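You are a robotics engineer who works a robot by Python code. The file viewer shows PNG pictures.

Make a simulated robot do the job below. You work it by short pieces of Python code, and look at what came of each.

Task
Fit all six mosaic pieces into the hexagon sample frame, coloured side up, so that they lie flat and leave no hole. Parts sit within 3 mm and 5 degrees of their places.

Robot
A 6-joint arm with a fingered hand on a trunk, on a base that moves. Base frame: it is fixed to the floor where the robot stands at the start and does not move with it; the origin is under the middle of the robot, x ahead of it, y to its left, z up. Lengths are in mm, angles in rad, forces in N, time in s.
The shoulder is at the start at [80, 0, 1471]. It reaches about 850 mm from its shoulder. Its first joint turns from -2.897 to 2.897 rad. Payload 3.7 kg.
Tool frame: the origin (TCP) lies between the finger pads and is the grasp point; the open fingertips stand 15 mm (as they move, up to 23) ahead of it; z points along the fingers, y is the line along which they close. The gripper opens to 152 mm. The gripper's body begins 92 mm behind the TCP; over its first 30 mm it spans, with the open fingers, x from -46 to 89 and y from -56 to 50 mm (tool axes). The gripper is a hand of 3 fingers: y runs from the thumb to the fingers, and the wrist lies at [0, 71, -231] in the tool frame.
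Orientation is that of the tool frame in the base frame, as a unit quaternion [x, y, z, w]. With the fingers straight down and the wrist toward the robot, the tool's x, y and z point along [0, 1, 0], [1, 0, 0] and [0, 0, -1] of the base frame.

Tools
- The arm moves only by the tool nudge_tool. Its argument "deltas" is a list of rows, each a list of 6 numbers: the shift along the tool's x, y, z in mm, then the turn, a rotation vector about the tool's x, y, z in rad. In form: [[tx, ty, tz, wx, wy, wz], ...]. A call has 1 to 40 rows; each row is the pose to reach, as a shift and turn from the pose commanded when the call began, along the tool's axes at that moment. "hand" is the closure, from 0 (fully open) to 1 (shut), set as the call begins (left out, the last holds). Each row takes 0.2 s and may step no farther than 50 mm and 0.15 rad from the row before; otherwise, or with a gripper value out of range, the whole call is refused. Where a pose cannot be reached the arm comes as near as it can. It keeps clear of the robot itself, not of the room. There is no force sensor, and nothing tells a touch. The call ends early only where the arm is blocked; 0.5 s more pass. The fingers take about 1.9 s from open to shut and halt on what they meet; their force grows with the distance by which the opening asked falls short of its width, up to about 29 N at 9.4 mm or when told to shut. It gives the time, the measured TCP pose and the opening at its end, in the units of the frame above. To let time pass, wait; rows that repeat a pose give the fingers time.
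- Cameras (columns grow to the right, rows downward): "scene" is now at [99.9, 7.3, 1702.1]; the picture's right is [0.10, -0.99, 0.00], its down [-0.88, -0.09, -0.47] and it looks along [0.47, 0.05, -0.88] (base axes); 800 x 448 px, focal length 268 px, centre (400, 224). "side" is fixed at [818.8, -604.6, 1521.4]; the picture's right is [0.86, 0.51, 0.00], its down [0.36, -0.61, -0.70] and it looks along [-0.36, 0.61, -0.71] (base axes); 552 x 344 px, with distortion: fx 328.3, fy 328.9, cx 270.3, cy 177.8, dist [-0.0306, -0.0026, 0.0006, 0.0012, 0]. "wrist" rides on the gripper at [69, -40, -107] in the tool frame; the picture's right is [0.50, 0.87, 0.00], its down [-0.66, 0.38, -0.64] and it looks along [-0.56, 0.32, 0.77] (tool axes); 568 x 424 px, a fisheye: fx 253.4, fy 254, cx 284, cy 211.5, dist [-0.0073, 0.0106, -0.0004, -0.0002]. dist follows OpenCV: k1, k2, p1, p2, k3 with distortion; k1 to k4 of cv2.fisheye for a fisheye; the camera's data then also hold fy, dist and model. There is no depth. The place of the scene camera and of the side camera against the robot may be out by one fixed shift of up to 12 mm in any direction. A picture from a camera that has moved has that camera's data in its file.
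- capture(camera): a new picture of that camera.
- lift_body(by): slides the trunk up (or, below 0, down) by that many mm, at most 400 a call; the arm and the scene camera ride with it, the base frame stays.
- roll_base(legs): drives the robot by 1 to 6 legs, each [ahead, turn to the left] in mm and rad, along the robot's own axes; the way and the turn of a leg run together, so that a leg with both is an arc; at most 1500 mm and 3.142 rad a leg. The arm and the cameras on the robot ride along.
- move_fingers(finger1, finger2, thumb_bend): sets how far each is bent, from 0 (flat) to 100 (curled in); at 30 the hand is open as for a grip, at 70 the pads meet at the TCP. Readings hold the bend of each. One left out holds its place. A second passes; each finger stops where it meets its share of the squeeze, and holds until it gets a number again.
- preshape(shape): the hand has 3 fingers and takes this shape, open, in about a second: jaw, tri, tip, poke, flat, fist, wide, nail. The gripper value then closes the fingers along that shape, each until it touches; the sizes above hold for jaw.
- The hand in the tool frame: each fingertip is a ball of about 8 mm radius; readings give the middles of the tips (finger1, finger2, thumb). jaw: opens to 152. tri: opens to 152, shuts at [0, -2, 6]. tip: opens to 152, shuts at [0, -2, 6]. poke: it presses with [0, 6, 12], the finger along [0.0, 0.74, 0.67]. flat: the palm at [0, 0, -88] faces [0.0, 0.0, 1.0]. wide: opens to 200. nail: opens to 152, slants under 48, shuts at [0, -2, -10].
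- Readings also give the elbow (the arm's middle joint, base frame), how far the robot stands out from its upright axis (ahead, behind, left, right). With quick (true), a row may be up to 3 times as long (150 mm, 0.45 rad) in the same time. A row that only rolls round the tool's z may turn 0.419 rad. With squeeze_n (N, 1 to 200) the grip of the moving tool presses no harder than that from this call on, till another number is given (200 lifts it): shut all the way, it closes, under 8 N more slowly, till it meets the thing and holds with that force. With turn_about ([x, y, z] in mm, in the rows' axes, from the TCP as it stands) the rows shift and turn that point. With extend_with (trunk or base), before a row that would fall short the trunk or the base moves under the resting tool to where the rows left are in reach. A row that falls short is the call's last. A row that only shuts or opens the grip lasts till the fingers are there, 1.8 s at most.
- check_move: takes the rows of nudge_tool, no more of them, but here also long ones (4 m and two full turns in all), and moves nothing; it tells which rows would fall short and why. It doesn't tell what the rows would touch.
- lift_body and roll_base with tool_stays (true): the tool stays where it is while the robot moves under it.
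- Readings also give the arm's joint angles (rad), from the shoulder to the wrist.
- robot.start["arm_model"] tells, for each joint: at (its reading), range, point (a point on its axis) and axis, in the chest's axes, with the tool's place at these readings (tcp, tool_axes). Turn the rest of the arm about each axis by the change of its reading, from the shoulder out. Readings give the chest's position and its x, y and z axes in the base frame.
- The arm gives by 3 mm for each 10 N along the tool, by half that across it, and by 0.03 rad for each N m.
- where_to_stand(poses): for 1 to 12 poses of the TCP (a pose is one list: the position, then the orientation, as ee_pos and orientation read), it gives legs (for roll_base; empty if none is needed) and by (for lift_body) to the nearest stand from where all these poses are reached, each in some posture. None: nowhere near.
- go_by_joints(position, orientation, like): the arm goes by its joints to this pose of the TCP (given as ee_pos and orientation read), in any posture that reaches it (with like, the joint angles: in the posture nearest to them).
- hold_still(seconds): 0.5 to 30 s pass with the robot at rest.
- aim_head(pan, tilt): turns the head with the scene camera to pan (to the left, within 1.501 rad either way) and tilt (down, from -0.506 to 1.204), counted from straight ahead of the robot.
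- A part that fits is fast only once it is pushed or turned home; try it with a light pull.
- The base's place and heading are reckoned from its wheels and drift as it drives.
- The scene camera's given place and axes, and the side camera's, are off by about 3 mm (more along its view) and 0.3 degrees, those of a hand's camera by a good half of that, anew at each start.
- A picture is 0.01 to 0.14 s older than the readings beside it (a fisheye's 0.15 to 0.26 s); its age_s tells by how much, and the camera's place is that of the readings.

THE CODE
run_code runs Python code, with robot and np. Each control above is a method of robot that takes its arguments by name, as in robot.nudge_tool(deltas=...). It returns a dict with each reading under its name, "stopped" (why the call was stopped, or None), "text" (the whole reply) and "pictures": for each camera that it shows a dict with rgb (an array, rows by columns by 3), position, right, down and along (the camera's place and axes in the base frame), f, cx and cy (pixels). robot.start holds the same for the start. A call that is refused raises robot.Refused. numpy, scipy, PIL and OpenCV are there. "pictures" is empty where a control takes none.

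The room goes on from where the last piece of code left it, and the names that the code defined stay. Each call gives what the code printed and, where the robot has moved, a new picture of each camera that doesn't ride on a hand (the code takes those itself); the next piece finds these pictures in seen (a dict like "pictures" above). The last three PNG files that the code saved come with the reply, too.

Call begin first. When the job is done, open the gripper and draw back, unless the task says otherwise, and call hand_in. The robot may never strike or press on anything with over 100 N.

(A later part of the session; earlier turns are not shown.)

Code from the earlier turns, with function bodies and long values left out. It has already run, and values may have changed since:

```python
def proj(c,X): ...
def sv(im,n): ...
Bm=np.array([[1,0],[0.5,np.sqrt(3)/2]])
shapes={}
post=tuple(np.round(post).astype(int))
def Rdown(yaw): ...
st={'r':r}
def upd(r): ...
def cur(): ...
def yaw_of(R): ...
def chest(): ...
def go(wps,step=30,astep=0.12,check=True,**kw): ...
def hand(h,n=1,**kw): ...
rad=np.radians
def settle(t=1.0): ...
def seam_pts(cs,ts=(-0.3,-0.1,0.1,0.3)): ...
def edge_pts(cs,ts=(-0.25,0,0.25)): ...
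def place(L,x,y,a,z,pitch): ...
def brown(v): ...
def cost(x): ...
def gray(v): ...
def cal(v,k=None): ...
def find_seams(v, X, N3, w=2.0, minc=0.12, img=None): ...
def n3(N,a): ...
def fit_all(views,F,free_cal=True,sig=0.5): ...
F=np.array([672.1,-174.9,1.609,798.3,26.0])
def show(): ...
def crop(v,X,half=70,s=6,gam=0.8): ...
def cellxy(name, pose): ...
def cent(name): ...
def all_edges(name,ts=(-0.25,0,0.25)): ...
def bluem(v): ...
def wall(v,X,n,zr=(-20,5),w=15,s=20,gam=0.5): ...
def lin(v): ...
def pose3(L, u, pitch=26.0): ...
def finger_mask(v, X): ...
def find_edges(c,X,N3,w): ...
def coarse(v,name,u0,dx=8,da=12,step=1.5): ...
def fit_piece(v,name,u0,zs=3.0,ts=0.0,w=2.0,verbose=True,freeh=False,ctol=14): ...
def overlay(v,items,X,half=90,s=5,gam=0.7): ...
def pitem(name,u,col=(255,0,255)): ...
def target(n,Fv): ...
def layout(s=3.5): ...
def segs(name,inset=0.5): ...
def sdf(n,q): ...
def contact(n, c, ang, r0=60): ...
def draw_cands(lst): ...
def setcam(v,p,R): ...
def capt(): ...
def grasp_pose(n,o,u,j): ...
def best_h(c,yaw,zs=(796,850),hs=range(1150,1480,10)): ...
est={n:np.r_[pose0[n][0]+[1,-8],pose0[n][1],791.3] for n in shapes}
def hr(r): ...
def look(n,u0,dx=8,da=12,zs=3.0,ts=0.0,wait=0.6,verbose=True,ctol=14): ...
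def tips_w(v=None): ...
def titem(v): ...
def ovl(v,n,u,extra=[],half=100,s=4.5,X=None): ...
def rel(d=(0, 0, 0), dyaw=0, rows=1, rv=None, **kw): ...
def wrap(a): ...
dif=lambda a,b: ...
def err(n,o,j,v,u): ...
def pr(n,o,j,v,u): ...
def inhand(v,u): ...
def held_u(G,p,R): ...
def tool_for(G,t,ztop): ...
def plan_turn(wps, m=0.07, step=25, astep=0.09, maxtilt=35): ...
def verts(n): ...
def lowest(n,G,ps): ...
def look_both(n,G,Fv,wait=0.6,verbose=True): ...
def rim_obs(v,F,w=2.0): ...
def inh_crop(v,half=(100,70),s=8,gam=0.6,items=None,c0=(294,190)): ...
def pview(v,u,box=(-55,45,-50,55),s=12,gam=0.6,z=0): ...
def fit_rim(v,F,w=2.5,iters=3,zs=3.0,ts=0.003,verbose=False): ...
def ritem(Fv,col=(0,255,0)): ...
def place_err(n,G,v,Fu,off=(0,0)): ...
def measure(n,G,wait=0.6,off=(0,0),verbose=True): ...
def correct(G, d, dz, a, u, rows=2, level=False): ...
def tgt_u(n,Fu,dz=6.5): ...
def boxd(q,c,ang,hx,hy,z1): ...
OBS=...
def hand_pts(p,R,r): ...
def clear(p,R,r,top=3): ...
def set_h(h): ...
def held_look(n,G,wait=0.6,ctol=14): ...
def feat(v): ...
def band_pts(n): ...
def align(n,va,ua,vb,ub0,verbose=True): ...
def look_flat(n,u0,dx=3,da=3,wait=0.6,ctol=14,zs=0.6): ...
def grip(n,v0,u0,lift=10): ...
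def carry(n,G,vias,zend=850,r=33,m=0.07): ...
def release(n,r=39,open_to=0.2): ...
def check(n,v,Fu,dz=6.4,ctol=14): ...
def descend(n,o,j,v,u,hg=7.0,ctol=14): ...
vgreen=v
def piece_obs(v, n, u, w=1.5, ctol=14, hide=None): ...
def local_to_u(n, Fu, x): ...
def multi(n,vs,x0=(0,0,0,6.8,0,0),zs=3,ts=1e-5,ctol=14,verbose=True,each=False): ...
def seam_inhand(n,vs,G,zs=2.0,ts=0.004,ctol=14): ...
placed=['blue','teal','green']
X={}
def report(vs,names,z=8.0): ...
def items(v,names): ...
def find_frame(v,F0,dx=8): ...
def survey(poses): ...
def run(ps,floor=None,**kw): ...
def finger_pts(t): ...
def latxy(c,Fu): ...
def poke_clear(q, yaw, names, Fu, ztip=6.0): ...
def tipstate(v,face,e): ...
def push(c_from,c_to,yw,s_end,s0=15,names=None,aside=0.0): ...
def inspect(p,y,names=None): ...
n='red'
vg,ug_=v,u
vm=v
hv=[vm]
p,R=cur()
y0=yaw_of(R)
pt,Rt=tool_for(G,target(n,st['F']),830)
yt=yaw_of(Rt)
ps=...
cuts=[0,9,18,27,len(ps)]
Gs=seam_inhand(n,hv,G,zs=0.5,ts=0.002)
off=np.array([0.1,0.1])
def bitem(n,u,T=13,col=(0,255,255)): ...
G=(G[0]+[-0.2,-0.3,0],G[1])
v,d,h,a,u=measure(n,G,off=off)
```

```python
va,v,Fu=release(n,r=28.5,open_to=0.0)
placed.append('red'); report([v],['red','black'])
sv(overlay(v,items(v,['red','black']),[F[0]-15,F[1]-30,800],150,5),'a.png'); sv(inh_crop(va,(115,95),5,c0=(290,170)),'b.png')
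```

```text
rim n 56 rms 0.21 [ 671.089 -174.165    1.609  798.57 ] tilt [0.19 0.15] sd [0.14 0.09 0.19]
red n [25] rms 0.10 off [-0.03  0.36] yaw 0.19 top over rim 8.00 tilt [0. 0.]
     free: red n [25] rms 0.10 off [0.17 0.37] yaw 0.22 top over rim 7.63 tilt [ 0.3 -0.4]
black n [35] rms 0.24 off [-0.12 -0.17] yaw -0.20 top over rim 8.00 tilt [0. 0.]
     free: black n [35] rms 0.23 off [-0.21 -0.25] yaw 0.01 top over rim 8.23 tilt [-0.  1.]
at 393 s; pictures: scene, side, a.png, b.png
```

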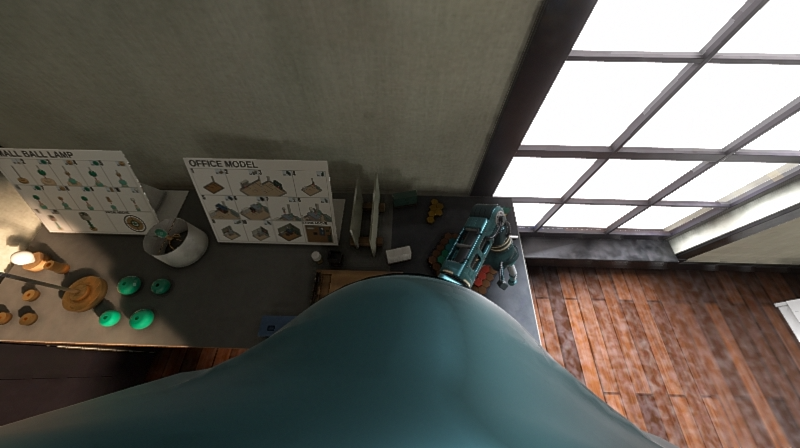

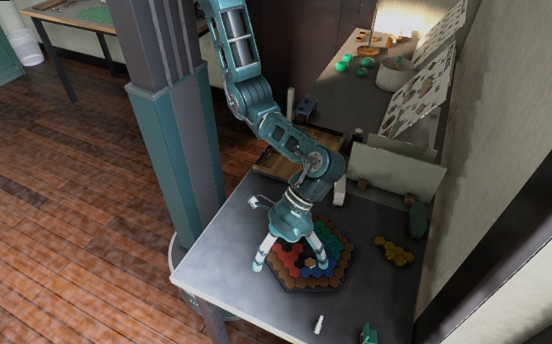

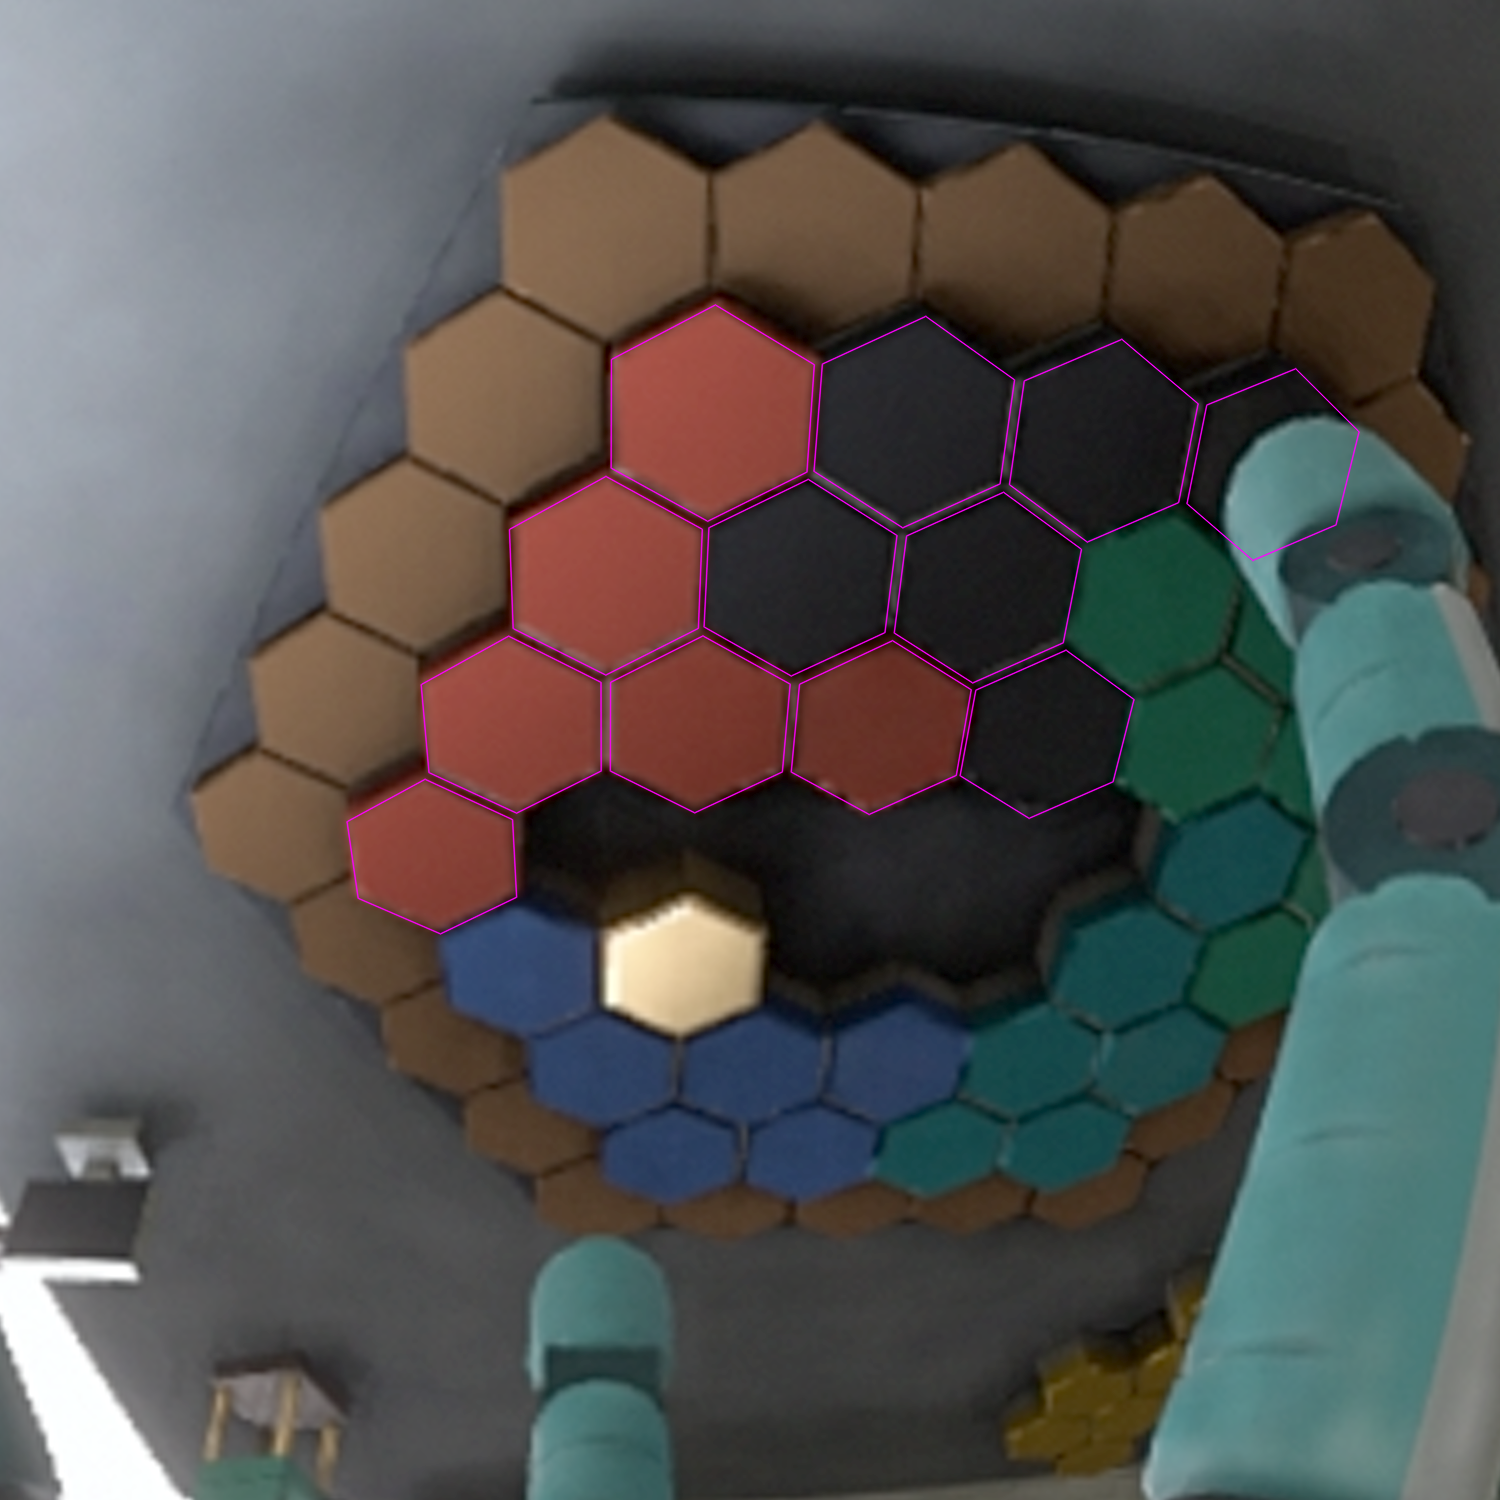

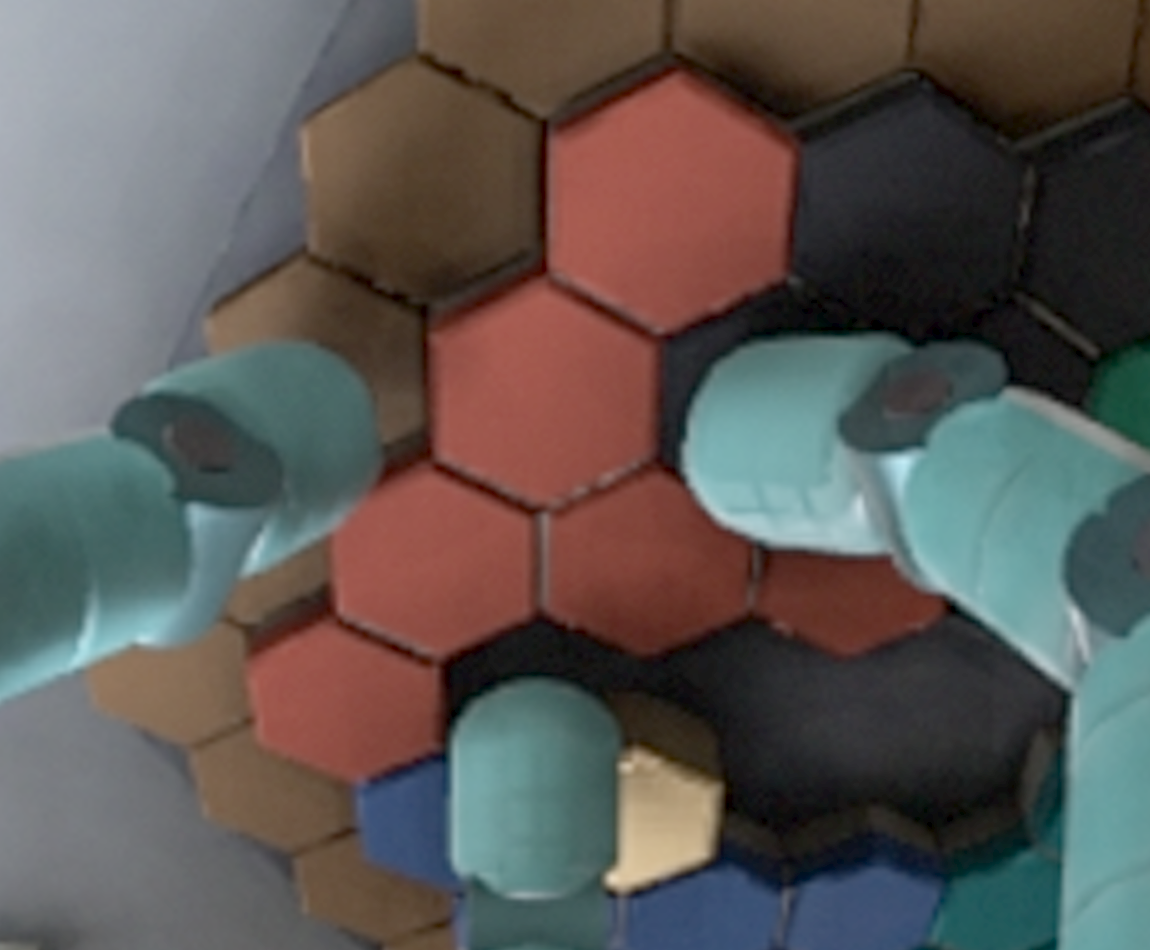

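```python
go([([680,-170,860],Rdown(rad(92)))]); upd(robot.preshape(shape='poke')); settle(1.0)
vp=push((1,-1),(2,-1),rad(92),5.2,s0=14)
vp=push((1,0),(2,0),rad(92),5.2,s0=14)
v=inspect([675,-160,855],140); vs=[v]+survey([((690,-180,850),95)])
for m in placed: X[m]=multi(m,vs,x0=(0,0,0,8,0,0),zs=1)
sv(np.hstack([overlay(x,items(x,placed),[F[0],F[1],800],150,3) for x in vs]),'a.png')
```

```text
{'blue': 0.3, 'teal': 3.2, 'green': 29.2, 'black': 20.6, 'red': 24.1, 'post': 13.4} 0.6706864312053353
tip: before face 14.2, aside 0.6, over rim 6.5
tip: before face 5.8, aside -0.4, over rim 5.8
[ 671.178 -174.792    1.611] [0.3, 0.2, 6.5]
{'blue': 24.0, 'teal': 3.1, 'green': 3.2, 'black': 0.5, 'red': 11.7, 'post': 27.3} 0.6322218757712306
tip: before face 13.9, aside -0.2, over rim 6.0
tip: before face 5.7, aside 0.1, over rim 6.0
[ 671.396 -174.961    1.607] [-0.9, 0.1, 5.9]
rim n 64 rms 0.23 [ 671.909 -173.794    1.608  798.644] tilt [0.09 0.05] sd [0.04 0.09 0.19]
blue n [39] rms 0.35 off [ 0.05 -0.08] yaw 0.85 top over rim 8.00 tilt [-0. -0.]
teal n [40] rms 0.21 off [-0.42  0.34] yaw -0.18 top over rim 8.00 tilt [0. 0.]
green n [35] rms 0.28 off [ 0.11 -0.9 ] yaw 0.69 top over rim 8.00 tilt [-0.  0.]
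black n [34] rms 0.24 off [-0.12 -0.07] yaw 0.09 top over rim 8.00 tilt [-0. -0.]
red n [29] rms 0.14 off [-0.03  0.42] yaw 0.08 top over rim 8.00 tilt [ 0. -0.]
rows 9 tilt max 0.0 ends 0.0 0.0 margin 0.35 max dq 0.1 min elbow 1.4
rim n 56 rms 0.22 [ 671.573 -175.129    1.609  797.898] tilt [0.05 0.14] sd [0.07 0.07 0.17]
blue n [39, 40] rms 0.37 off [-0.08 -0.24] yaw 0.73 top over rim 8.77 tilt [-0.  0.]
teal n [40, 38] rms 0.31 off [-0.43  0.05] yaw 0.01 top over rim 8.24 tilt [ 0. -0.]
green n [35, 35] rms 0.27 off [ 0.14 -0.8 ] yaw 0.79 top over rim 8.13 tilt [-0.  0.]
black n [34, 35] rms 0.39 off [-0.04 -0.23] yaw 0.18 top over rim 8.36 tilt [0. 0.]
red n [29, 28] rms 0.23 off [0.06 0.27] yaw -0.39 top over rim 8.03 tilt [-0. -0.]
at 421 s; pictures: scene, side, a.png
```

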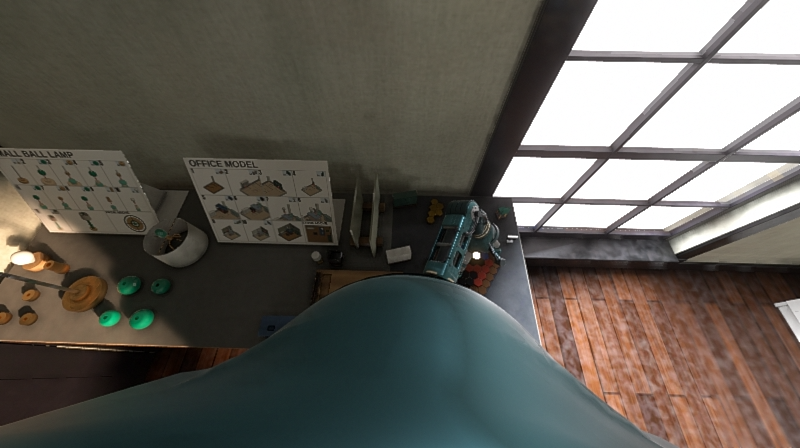

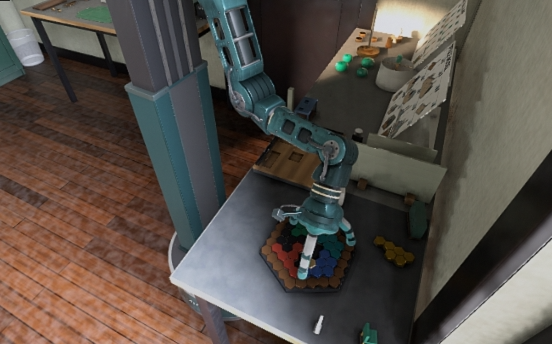

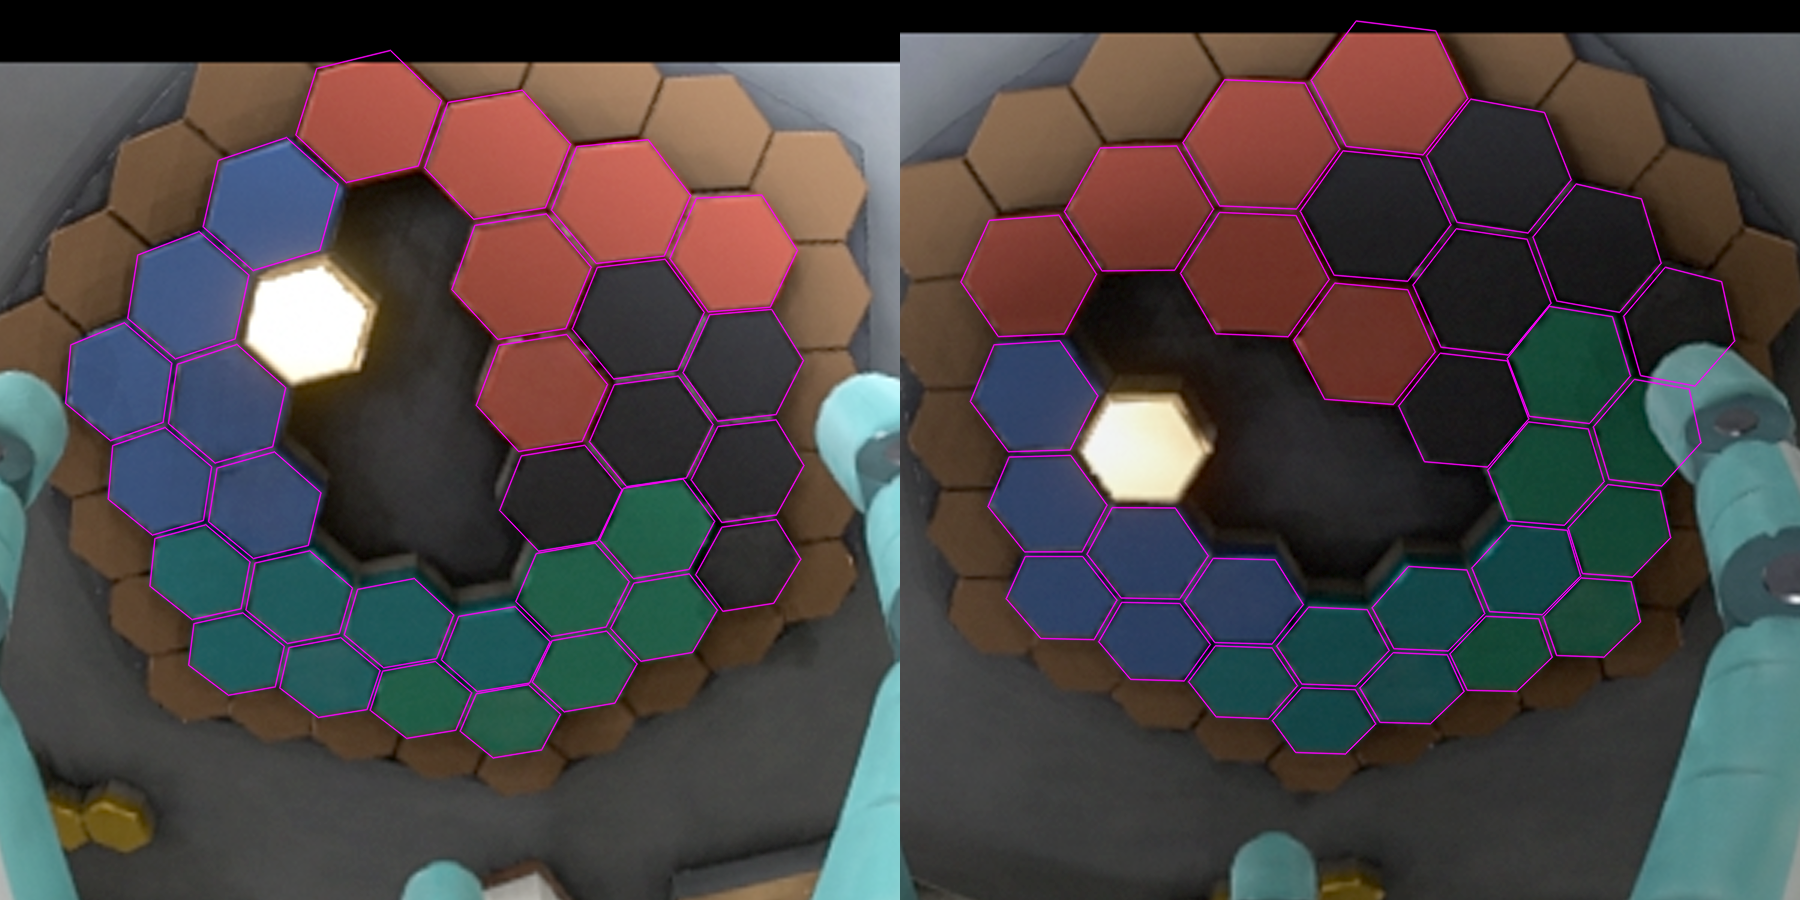

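```python
sv(np.hstack([overlay(x,[([np.array(post)@Bm],x['rim']+[0,0,0,8,0,0],(255,0,0),0.86),([np.array(post)@Bm],x['rim']+[0,0,0,-5,0,0],(0,255,0),0.96)],latxy(post,x['rim']),40,7,gam=1.2) for x in (vs[1],va,vgreen)]),'b.png') if 'rim' in va or fit_rim(va,st['F']) is not None else None
go([([675,-160,860],Rdown(rad(135)))]); upd(robot.preshape(shape='poke')); settle(1.0)
vp=push((1,0),(1,1),rad(135),5.4,s0=13.5)
v=inspect([675,-160,855],140); vs=[v]
sv(overlay(v,items(v,placed),[F[0],F[1],800],150,4),'a.png')
n='yellow'
for c0,ad in [((8.67,-7.5),70),((8.67,-7.5),73),((8.67,-7.5),110),((21.67,0),10),((21.67,0),50)]:
    c0=np.array([c0]); rr=np.array([contact(n,c0,rad(ad+120*k))[0] for k in range(3)]); o=(c0[0],ad,rr)
    for j in range(3):
        c,y=grasp_pose(n,o,est[n],j); c2,y2=grasp_pose(n,o,target(n,F),j); a_,b_=best_h(c,y,(796,840)),best_h(c2,y2,(820,850))
        if a_ and b_: print(c0,ad,j,rr.round(1),c.round(1),np.degrees([y,y2]).round(),clear([c[0],c[1],798],Rdown(y),39,2),a_,b_)
```

```text
{'blue': 15.2, 'teal': 2.1, 'green': 3.2, 'black': 3.8, 'red': 19.3, 'post': 28.6} 0.45249313495734045
tip: before face 13.5, aside 0.0, over rim 6.2
tip: before face 5.5, aside 1.0, over rim 6.6
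[ 671.77  -174.977    1.607] [0.1, -0.2, 5.7]
rim n 64 rms 0.28 [ 672.613 -173.827    1.607  797.453] tilt [0.04 0.02] sd [0.05 0.1  0.2 ]
blue n [39] rms 0.30 off [ 0.04 -0.1 ] yaw 0.89 top over rim 8.00 tilt [ 0. -0.]
teal n [40] rms 0.33 off [-0.49  0.24] yaw -0.33 top over rim 8.00 tilt [ 0. -0.]
green n [35] rms 0.25 off [-0.59 -0.24] yaw -0.17 top over rim 8.00 tilt [-0.  0.]
black n [34] rms 0.27 off [-0.26 -0.06] yaw 0.00 top over rim 8.00 tilt [0. 0.]
red n [29] rms 0.14 off [-0.05  0.36] yaw -0.05 top over rim 8.00 tilt [ 0. -0.]
[[ 8.67 -7.5 ]] 70 2 [34.1 33.9 34.1] [871.6 -74.7] [ 122. -138.] [('sideboard', 10.2), ('wall', 12.2)] (1150, 1340, np.float64(0.69)) (1270, 1470, np.float64(0.7))
[[ 8.67 -7.5 ]] 73 2 [34.5 34.3 34.5] [871.6 -74.7] [ 125. -135.] [('sideboard', 8.1), ('wall', 12.2)] (1150, 1340, np.float64(0.71)) (1280, 1470, np.float64(0.67))
[[ 8.67 -7.5 ]] 110 2 [34.1 34.  34.1] [871.6 -74.7] [162. -98.] [('wall', -5.2), ('sideboard', 16.2)] (1330, 1380, np.float64(0.15)) (1400, 1470, np.float64(0.37))
[[21.67  0.  ]] 10 0 [34.1 34.  34.1] [885.5 -69. ] [-178.  -78.] [('wall', -23.5), ('sideboard', 21.9)] (1360, 1360, np.float64(0.1)) (1440, 1460, np.float64(0.2))
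[[21.67  0.  ]] 50 2 [34.1  nan 34.1] [885.5 -69. ] [ 102. -158.] [('wall', -11.0), ('sideboard', 26.4)] (1150, 1270, np.float64(0.47)) (1220, 1470, np.float64(0.9))
at 437 s; pictures: scene, side, b.png, a.png
```

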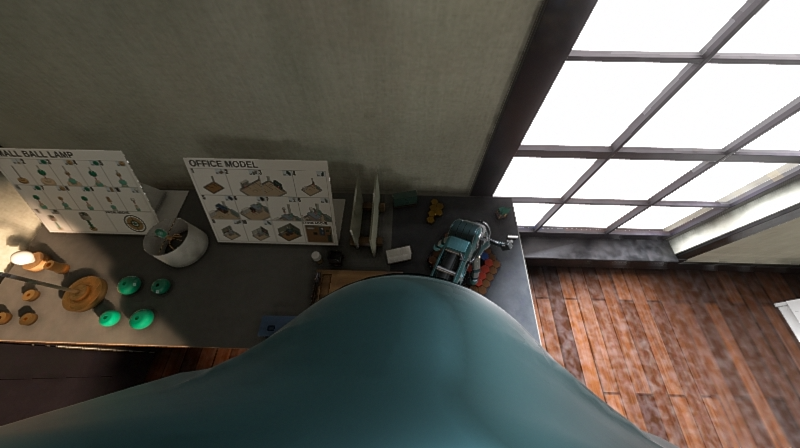

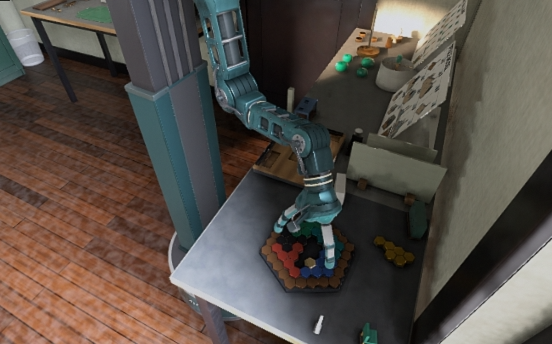

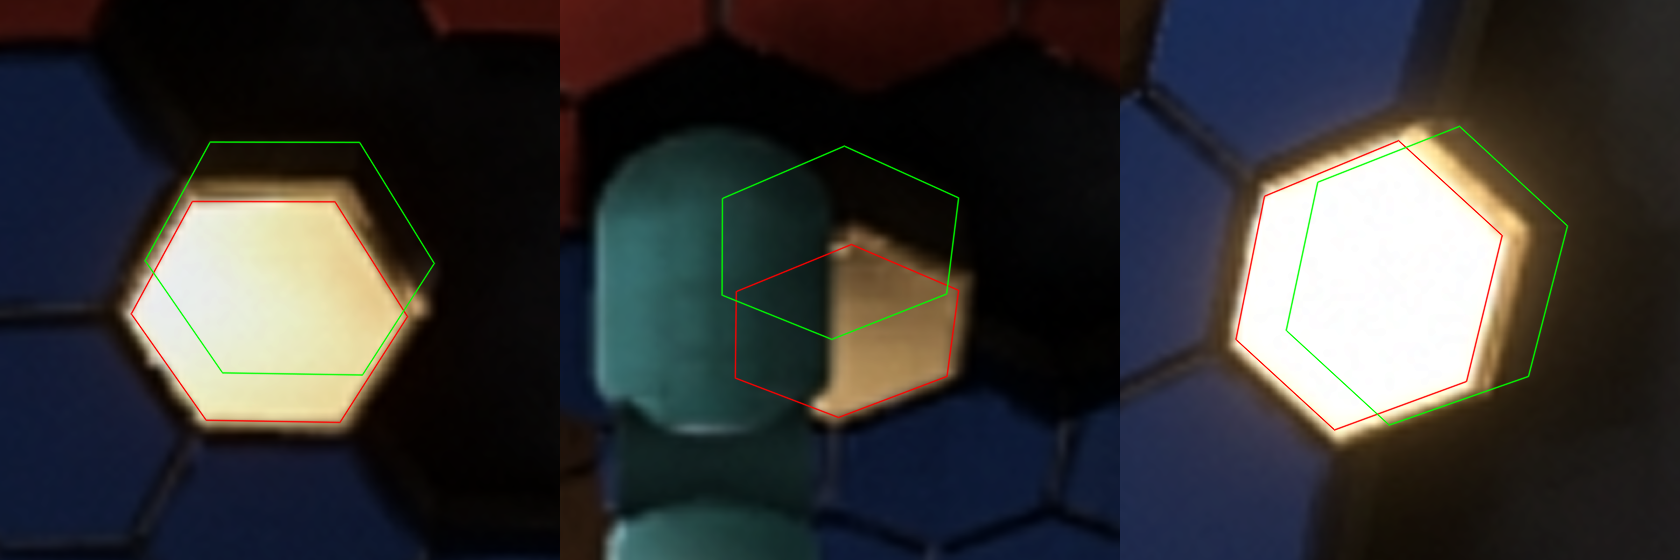

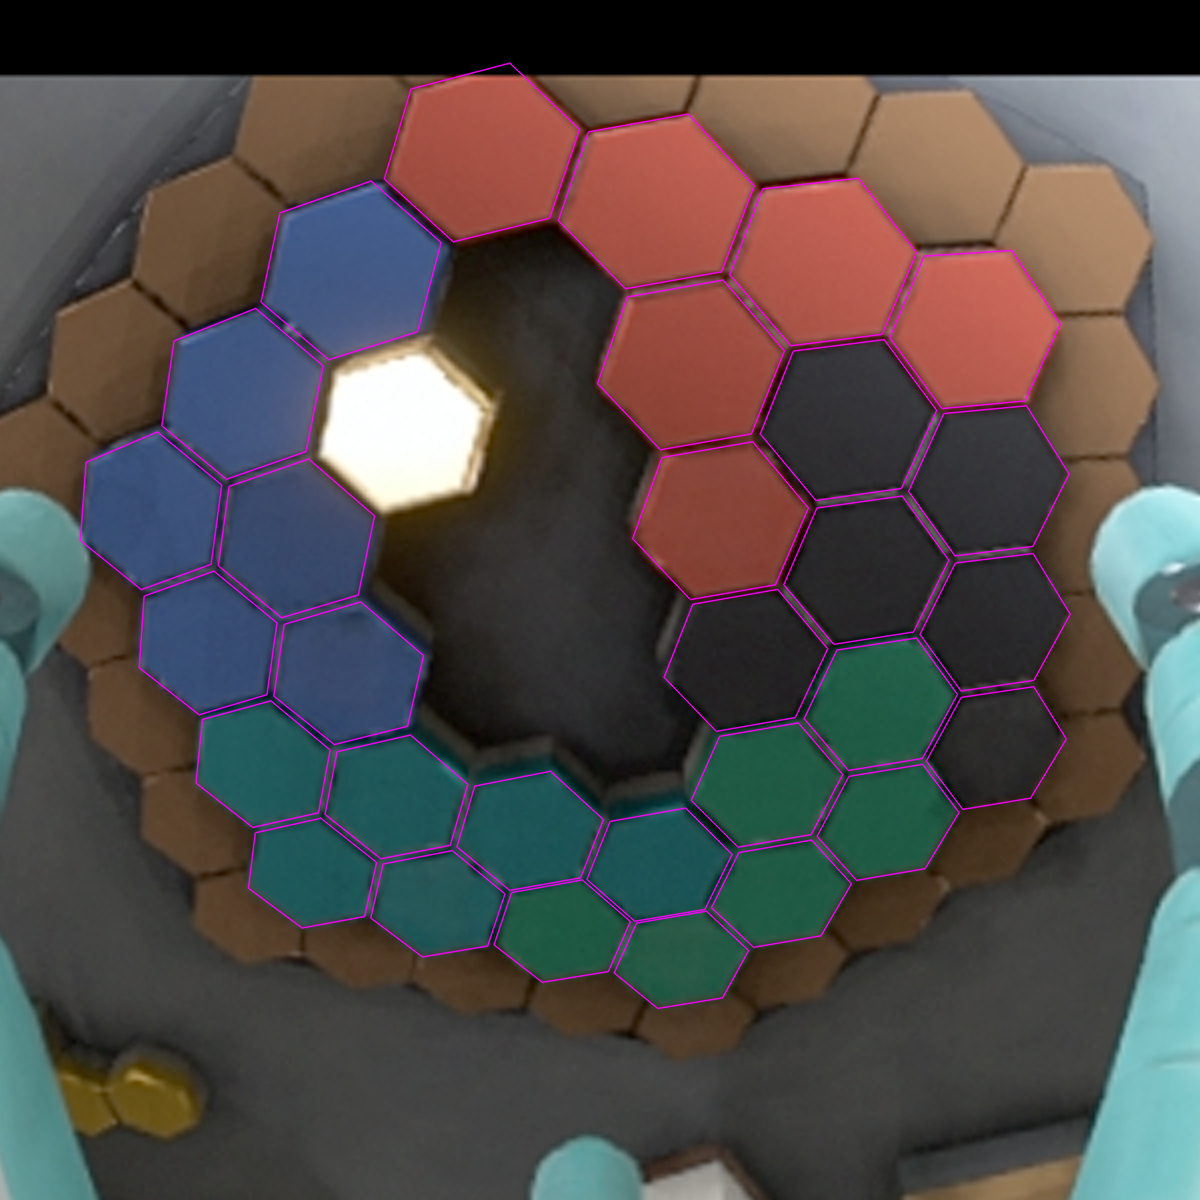

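```python
import inspect as _I
print(cur()); print(chest())
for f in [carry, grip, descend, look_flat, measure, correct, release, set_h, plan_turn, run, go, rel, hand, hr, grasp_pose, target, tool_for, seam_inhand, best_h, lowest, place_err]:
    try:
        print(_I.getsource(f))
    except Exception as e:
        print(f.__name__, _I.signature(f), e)
print(est['yellow'])
```

```text
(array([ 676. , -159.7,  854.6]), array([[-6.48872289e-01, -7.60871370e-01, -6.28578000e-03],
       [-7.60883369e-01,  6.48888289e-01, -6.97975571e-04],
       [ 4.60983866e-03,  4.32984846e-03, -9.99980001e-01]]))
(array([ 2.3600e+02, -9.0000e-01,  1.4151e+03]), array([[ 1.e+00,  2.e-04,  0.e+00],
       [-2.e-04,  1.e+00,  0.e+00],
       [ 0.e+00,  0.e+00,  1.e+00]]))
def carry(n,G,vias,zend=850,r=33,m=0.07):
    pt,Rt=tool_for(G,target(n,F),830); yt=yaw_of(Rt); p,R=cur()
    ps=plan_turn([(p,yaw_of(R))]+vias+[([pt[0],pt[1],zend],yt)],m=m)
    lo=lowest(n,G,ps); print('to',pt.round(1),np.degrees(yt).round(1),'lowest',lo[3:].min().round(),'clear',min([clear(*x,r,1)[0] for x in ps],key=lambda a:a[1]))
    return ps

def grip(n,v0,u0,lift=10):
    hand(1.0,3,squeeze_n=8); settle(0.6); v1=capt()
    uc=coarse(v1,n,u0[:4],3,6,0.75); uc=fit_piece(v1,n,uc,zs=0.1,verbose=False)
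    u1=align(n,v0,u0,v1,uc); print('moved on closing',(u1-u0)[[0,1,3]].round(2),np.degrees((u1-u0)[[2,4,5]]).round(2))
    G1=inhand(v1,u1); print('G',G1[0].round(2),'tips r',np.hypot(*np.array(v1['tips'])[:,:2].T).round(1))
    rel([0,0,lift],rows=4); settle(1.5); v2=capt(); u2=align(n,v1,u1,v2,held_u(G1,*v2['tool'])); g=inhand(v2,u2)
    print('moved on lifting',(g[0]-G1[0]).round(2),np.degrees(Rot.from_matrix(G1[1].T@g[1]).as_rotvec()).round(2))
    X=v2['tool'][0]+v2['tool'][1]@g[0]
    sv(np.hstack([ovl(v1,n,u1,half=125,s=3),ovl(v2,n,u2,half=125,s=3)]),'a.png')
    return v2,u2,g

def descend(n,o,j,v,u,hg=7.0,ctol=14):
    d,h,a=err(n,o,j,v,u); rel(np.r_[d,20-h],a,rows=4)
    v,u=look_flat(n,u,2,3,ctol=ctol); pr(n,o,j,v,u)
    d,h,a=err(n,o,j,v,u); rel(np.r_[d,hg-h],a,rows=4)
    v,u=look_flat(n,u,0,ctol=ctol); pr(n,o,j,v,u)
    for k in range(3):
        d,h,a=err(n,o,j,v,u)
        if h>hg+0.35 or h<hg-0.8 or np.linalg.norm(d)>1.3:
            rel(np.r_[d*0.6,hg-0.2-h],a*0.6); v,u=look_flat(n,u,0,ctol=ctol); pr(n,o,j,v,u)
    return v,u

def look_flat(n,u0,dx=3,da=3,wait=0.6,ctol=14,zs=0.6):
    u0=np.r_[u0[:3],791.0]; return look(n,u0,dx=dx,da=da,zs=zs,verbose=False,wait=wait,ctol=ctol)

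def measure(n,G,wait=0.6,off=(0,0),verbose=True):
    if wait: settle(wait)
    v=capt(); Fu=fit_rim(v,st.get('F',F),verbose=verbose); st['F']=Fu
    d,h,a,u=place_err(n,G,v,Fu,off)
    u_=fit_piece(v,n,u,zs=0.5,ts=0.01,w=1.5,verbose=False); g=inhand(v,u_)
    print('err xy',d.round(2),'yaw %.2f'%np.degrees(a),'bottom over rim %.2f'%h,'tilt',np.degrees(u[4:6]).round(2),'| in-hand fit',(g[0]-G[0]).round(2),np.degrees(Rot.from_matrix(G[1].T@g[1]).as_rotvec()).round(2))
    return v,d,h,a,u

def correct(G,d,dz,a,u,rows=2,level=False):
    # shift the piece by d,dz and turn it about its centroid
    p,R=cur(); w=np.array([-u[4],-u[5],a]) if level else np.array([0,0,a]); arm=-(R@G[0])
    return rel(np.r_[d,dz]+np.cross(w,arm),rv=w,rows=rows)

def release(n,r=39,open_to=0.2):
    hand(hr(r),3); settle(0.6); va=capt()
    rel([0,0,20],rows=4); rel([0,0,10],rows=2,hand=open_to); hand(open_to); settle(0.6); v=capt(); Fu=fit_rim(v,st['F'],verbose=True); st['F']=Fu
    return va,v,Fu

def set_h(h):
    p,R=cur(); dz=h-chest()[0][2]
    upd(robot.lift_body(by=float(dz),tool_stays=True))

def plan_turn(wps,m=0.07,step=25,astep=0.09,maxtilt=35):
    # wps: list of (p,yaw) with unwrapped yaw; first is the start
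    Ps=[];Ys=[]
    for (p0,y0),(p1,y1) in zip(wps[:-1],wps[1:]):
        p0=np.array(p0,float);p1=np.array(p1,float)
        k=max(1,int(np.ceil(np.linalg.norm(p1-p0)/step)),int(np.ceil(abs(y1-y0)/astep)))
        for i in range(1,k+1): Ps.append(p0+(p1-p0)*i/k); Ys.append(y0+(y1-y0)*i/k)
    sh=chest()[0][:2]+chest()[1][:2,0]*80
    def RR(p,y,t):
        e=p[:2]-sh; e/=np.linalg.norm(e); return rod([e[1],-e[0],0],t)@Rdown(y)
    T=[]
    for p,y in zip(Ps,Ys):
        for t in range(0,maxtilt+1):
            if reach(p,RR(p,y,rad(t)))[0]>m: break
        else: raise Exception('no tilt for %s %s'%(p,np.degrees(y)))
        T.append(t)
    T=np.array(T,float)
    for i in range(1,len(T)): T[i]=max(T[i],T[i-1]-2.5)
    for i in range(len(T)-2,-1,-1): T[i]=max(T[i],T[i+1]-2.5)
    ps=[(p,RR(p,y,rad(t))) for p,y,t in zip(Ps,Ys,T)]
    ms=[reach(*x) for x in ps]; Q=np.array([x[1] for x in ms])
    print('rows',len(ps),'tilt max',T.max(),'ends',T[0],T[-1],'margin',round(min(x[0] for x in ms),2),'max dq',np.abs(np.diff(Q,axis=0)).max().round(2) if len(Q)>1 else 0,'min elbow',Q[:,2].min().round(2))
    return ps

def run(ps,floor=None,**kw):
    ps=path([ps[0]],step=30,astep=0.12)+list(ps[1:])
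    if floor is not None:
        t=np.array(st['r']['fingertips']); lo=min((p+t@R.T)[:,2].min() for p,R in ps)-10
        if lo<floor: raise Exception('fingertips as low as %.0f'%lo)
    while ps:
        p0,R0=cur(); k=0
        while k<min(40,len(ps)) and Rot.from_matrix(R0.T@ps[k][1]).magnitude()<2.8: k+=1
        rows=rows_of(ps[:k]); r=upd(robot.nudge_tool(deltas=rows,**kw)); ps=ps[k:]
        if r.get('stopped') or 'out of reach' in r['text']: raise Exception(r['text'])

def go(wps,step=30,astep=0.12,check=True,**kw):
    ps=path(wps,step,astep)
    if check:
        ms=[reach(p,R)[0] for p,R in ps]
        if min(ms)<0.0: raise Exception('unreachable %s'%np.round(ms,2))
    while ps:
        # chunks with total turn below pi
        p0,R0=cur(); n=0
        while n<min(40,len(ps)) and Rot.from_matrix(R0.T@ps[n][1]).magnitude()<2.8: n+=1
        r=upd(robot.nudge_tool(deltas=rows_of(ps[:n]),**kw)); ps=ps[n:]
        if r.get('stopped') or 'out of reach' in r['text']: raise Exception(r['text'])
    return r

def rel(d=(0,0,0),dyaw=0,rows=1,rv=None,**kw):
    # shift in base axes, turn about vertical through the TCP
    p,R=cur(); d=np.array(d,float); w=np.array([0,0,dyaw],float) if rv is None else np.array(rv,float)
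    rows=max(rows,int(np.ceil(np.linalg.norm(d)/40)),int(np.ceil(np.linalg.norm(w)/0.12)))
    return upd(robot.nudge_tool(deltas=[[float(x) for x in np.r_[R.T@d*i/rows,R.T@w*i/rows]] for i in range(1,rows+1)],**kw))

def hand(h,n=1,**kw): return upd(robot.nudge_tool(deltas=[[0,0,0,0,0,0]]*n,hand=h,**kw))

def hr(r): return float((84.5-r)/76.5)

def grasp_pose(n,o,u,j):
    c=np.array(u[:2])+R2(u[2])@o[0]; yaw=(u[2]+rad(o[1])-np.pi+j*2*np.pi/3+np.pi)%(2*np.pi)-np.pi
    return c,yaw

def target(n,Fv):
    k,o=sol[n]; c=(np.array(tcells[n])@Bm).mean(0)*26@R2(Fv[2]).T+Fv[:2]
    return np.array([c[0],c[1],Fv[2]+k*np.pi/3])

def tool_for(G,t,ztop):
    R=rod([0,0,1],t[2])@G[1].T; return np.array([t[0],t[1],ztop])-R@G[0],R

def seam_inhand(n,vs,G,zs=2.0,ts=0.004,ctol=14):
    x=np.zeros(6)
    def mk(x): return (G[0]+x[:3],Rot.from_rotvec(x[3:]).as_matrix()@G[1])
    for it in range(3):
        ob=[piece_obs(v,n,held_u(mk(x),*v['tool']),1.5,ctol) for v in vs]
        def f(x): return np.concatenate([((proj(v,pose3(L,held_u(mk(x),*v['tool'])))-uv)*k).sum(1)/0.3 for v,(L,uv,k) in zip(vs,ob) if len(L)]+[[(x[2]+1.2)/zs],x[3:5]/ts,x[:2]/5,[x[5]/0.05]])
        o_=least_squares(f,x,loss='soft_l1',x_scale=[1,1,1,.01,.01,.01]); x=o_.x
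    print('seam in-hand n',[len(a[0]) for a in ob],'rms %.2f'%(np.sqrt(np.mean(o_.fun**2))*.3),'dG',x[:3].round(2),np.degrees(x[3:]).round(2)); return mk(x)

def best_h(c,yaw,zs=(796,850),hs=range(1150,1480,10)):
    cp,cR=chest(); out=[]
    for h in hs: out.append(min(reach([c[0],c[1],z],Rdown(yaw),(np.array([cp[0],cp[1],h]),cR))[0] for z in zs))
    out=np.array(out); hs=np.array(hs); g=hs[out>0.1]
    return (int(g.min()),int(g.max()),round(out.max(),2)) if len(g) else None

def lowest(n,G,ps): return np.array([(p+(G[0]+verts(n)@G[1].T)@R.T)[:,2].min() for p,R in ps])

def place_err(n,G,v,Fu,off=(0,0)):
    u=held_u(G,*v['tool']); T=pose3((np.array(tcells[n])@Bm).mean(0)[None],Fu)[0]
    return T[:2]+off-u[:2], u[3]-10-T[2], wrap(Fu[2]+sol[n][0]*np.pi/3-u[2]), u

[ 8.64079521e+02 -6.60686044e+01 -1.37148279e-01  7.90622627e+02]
at 437 s; pictures: none, as the robot has not moved
```

```python
n='yellow'; o=(np.array([8.67,-7.5]),70,np.full(3,34.1)); j=2
c,yw=grasp_pose(n,o,est[n],j); print(c,np.degrees(yw),best_h(c,yw), best_h(c,yw,zs=(796,900)))
print(best_h((780,-120),rad(130),zs=(865,)), best_h((675,-160),rad(140),zs=(855,)))
for z in (797,820,850,880):
    for r in (39,45,55):
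        print(z,r,clear(np.r_[c,z],Rdown(yw),r))
sv(seen['side']['rgb'],'a.png'); sv(seen['scene']['rgb'],'b.png')
```

```text
[871.64271812 -74.6835301 ] 122.1419824504311 (1150, 1340, np.float64(0.67)) (1150, 1340, np.float64(0.57))
(1160, 1470, np.float64(0.81)) (1250, 1470, np.float64(0.31))
797 39 [('sideboard', 10.2), ('wall', 12.2), ('panel', 115.4)]
797 45 [('sideboard', 9.3), ('wall', 12.2), ('panel', 115.4)]
797 55 [('sideboard', 7.8), ('wall', 12.2), ('panel', 115.4)]
820 39 [('wall', 12.2), ('sideboard', 13.8), ('block2', 125.8)]
820 45 [('wall', 12.2), ('sideboard', 12.4), ('block2', 123.7)]
820 55 [('sideboard', 9.4), ('wall', 12.2), ('block2', 119.1)]
850 39 [('wall', 12.2), ('sideboard', 21.1), ('block2', 133.0)]
850 45 [('wall', 12.2), ('sideboard', 19.0), ('block2', 130.4)]
850 55 [('wall', 12.2), ('sideboard', 14.8), ('block2', 126.3)]
880 39 [('wall', 12.2), ('sideboard', 38.5), ('white', 142.5)]
880 45 [('wall', 12.2), ('sideboard', 34.8), ('white', 139.9)]
880 55 [('wall', 12.2), ('sideboard', 29.5), ('white', 135.6)]
at 437 s; pictures: a.png, b.png
```

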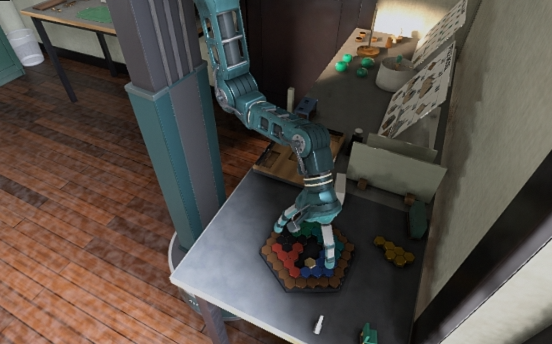

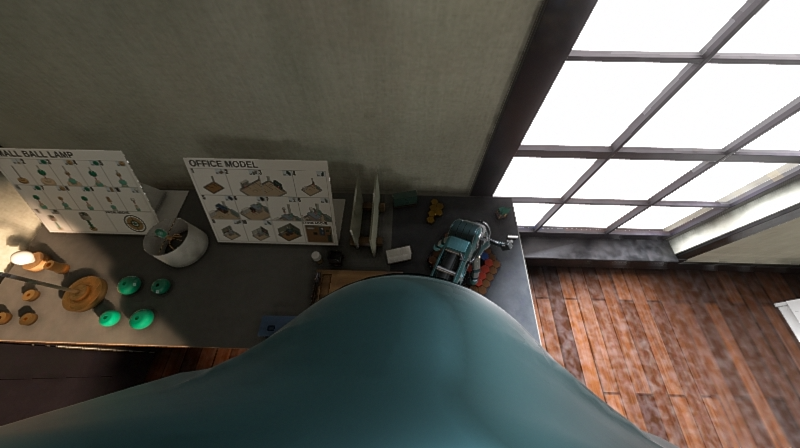

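```python
print(OBS)
go([(np.array([770,-125,870.]),Rdown(rad(128)))]); set_h(1290); hand(hr(41),3)
go([(np.array([825,-90,860.]),Rdown(yw))])
v,u=look_flat(n,est[n],4,5); pr(n,o,j,v,u); print(u, chest()[0])
sv(v['rgb'],'a.png'); sv(ovl(v,n,u,half=125,s=3),'b.png')
```

```text
{'white': (array([675.5,  41. ]), np.float64(0.30543261909900765), 12, 38, 845), 'sideboard': (array([886,  43]), np.float64(0.2792526803190927), 13, 42, 845), 'panel': (array([780, 133]), np.float64(0.06981317007977318), 130, 5, 940), 'block1': (array([718, 160]), np.float64(0.06981317007977318), 15, 64, 815), 'block2': (array([852, 170]), np.float64(0.06981317007977318), 15, 64, 815), 'wall': (array([1031,    0]), np.float64(0.06981317007977318), 100, 900, 3000), 'office': (array([495, 160]), np.float64(0.06981317007977318), 112, 150, 812), 'pillar': (array([385, 275]), 0, 15, 15, 955), 'lamp': (array([622, 303]), 0, 18, 18, 850), 'chair': (array([625, 250]), 0, 28, 28, 865), 'desk': (array([412, 362]), 0, 25, 55, 840), 'poster': (array([720, 470]), np.float64(0.06981317007977318), 62, 235, 1100), 'chair2': (array([ 868, -322]), 0, 28, 28, 845), 'small': (array([ 770, -335]), 0, 18, 22, 835)}
h 68.15 dxy [48.77 13.69] dyaw -0.14 ztop 792.0 tilt [-0. -0.] tips z [5.7 6.2 6.4] r [42.2 40.6 42.3]
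[ 8.65324230e+02 -6.79628832e+01 -1.39037399e-01  7.92027518e+02
 -1.10959884e-08 -6.15560828e-09] [ 2.350e+02 -2.000e-01  1.291e+03]
at 444 s; pictures: scene, side, a.png, b.png
```

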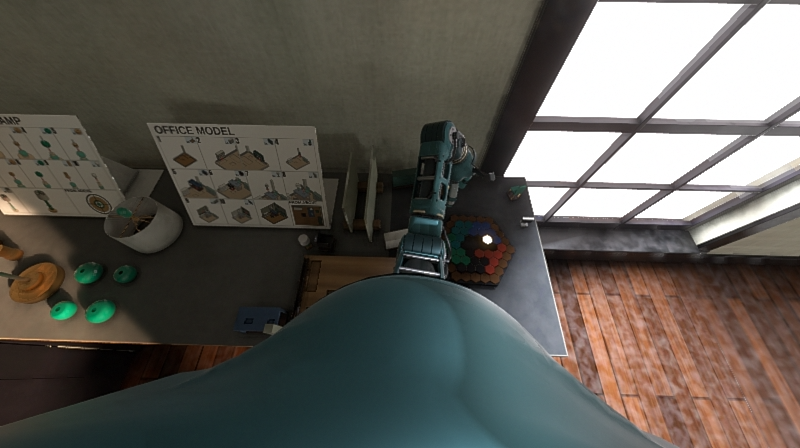

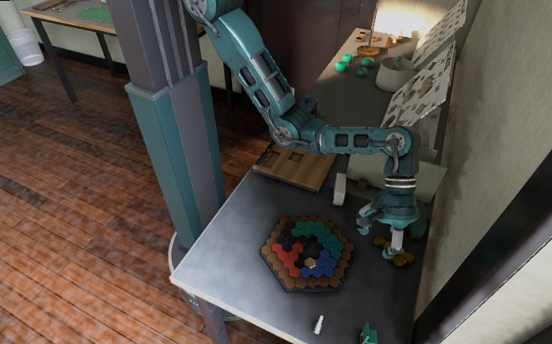

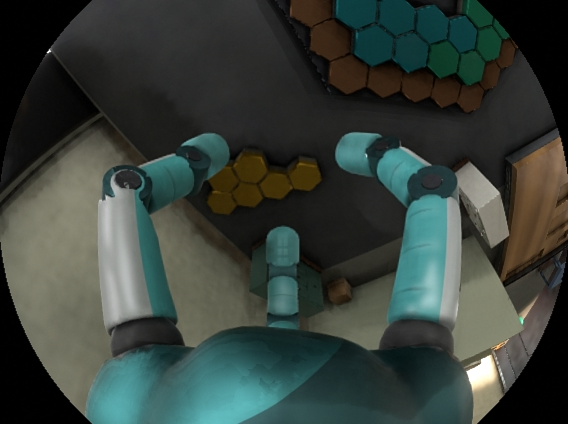

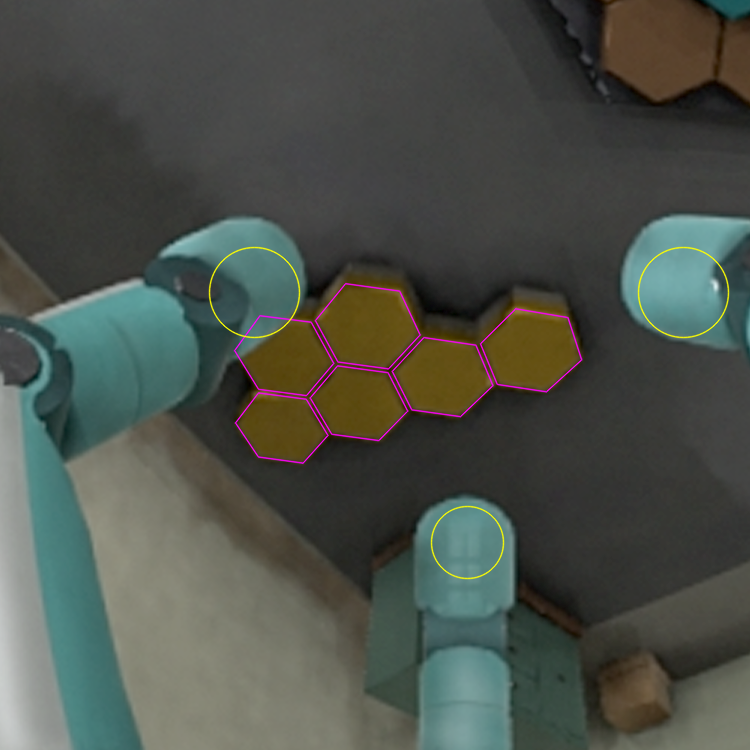

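```python
d,h,a=err(n,o,j,v,u)
rel(np.r_[d*0.6,0],a,rows=4); v,u=look_flat(n,u,3,3); pr(n,o,j,v,u)
p,R=cur(); print(p, clear(p,R,41))
im=v['rgb'].copy()
import cv2
big=cv2.resize(im,None,fx=2,fy=2,interpolation=cv2.INTER_CUBIC)
for y in range(-250,20,10):
    x=931-0.07*y
    for z,col in ((781,(255,0,0)),(800,(0,255,0))):
        q=proj(v,np.array([[x,y,z]]))[0]*2
        cv2.circle(big,(int(q[0]),int(q[1])),2,col,-1)
sv(big,'a.png')
```

```text
h 68.51 dxy [19.44  5.85] dyaw -0.36 ztop 791.6 tilt [-0.  0.] tips z [5.7 6.2 6.4] r [42.2 40.6 42.3]
[851.9 -82.2 860. ] [('sideboard', 31.2), ('wall', 32.0), ('white', 126.6)]
at 446 s; pictures: scene, side, a.png
```

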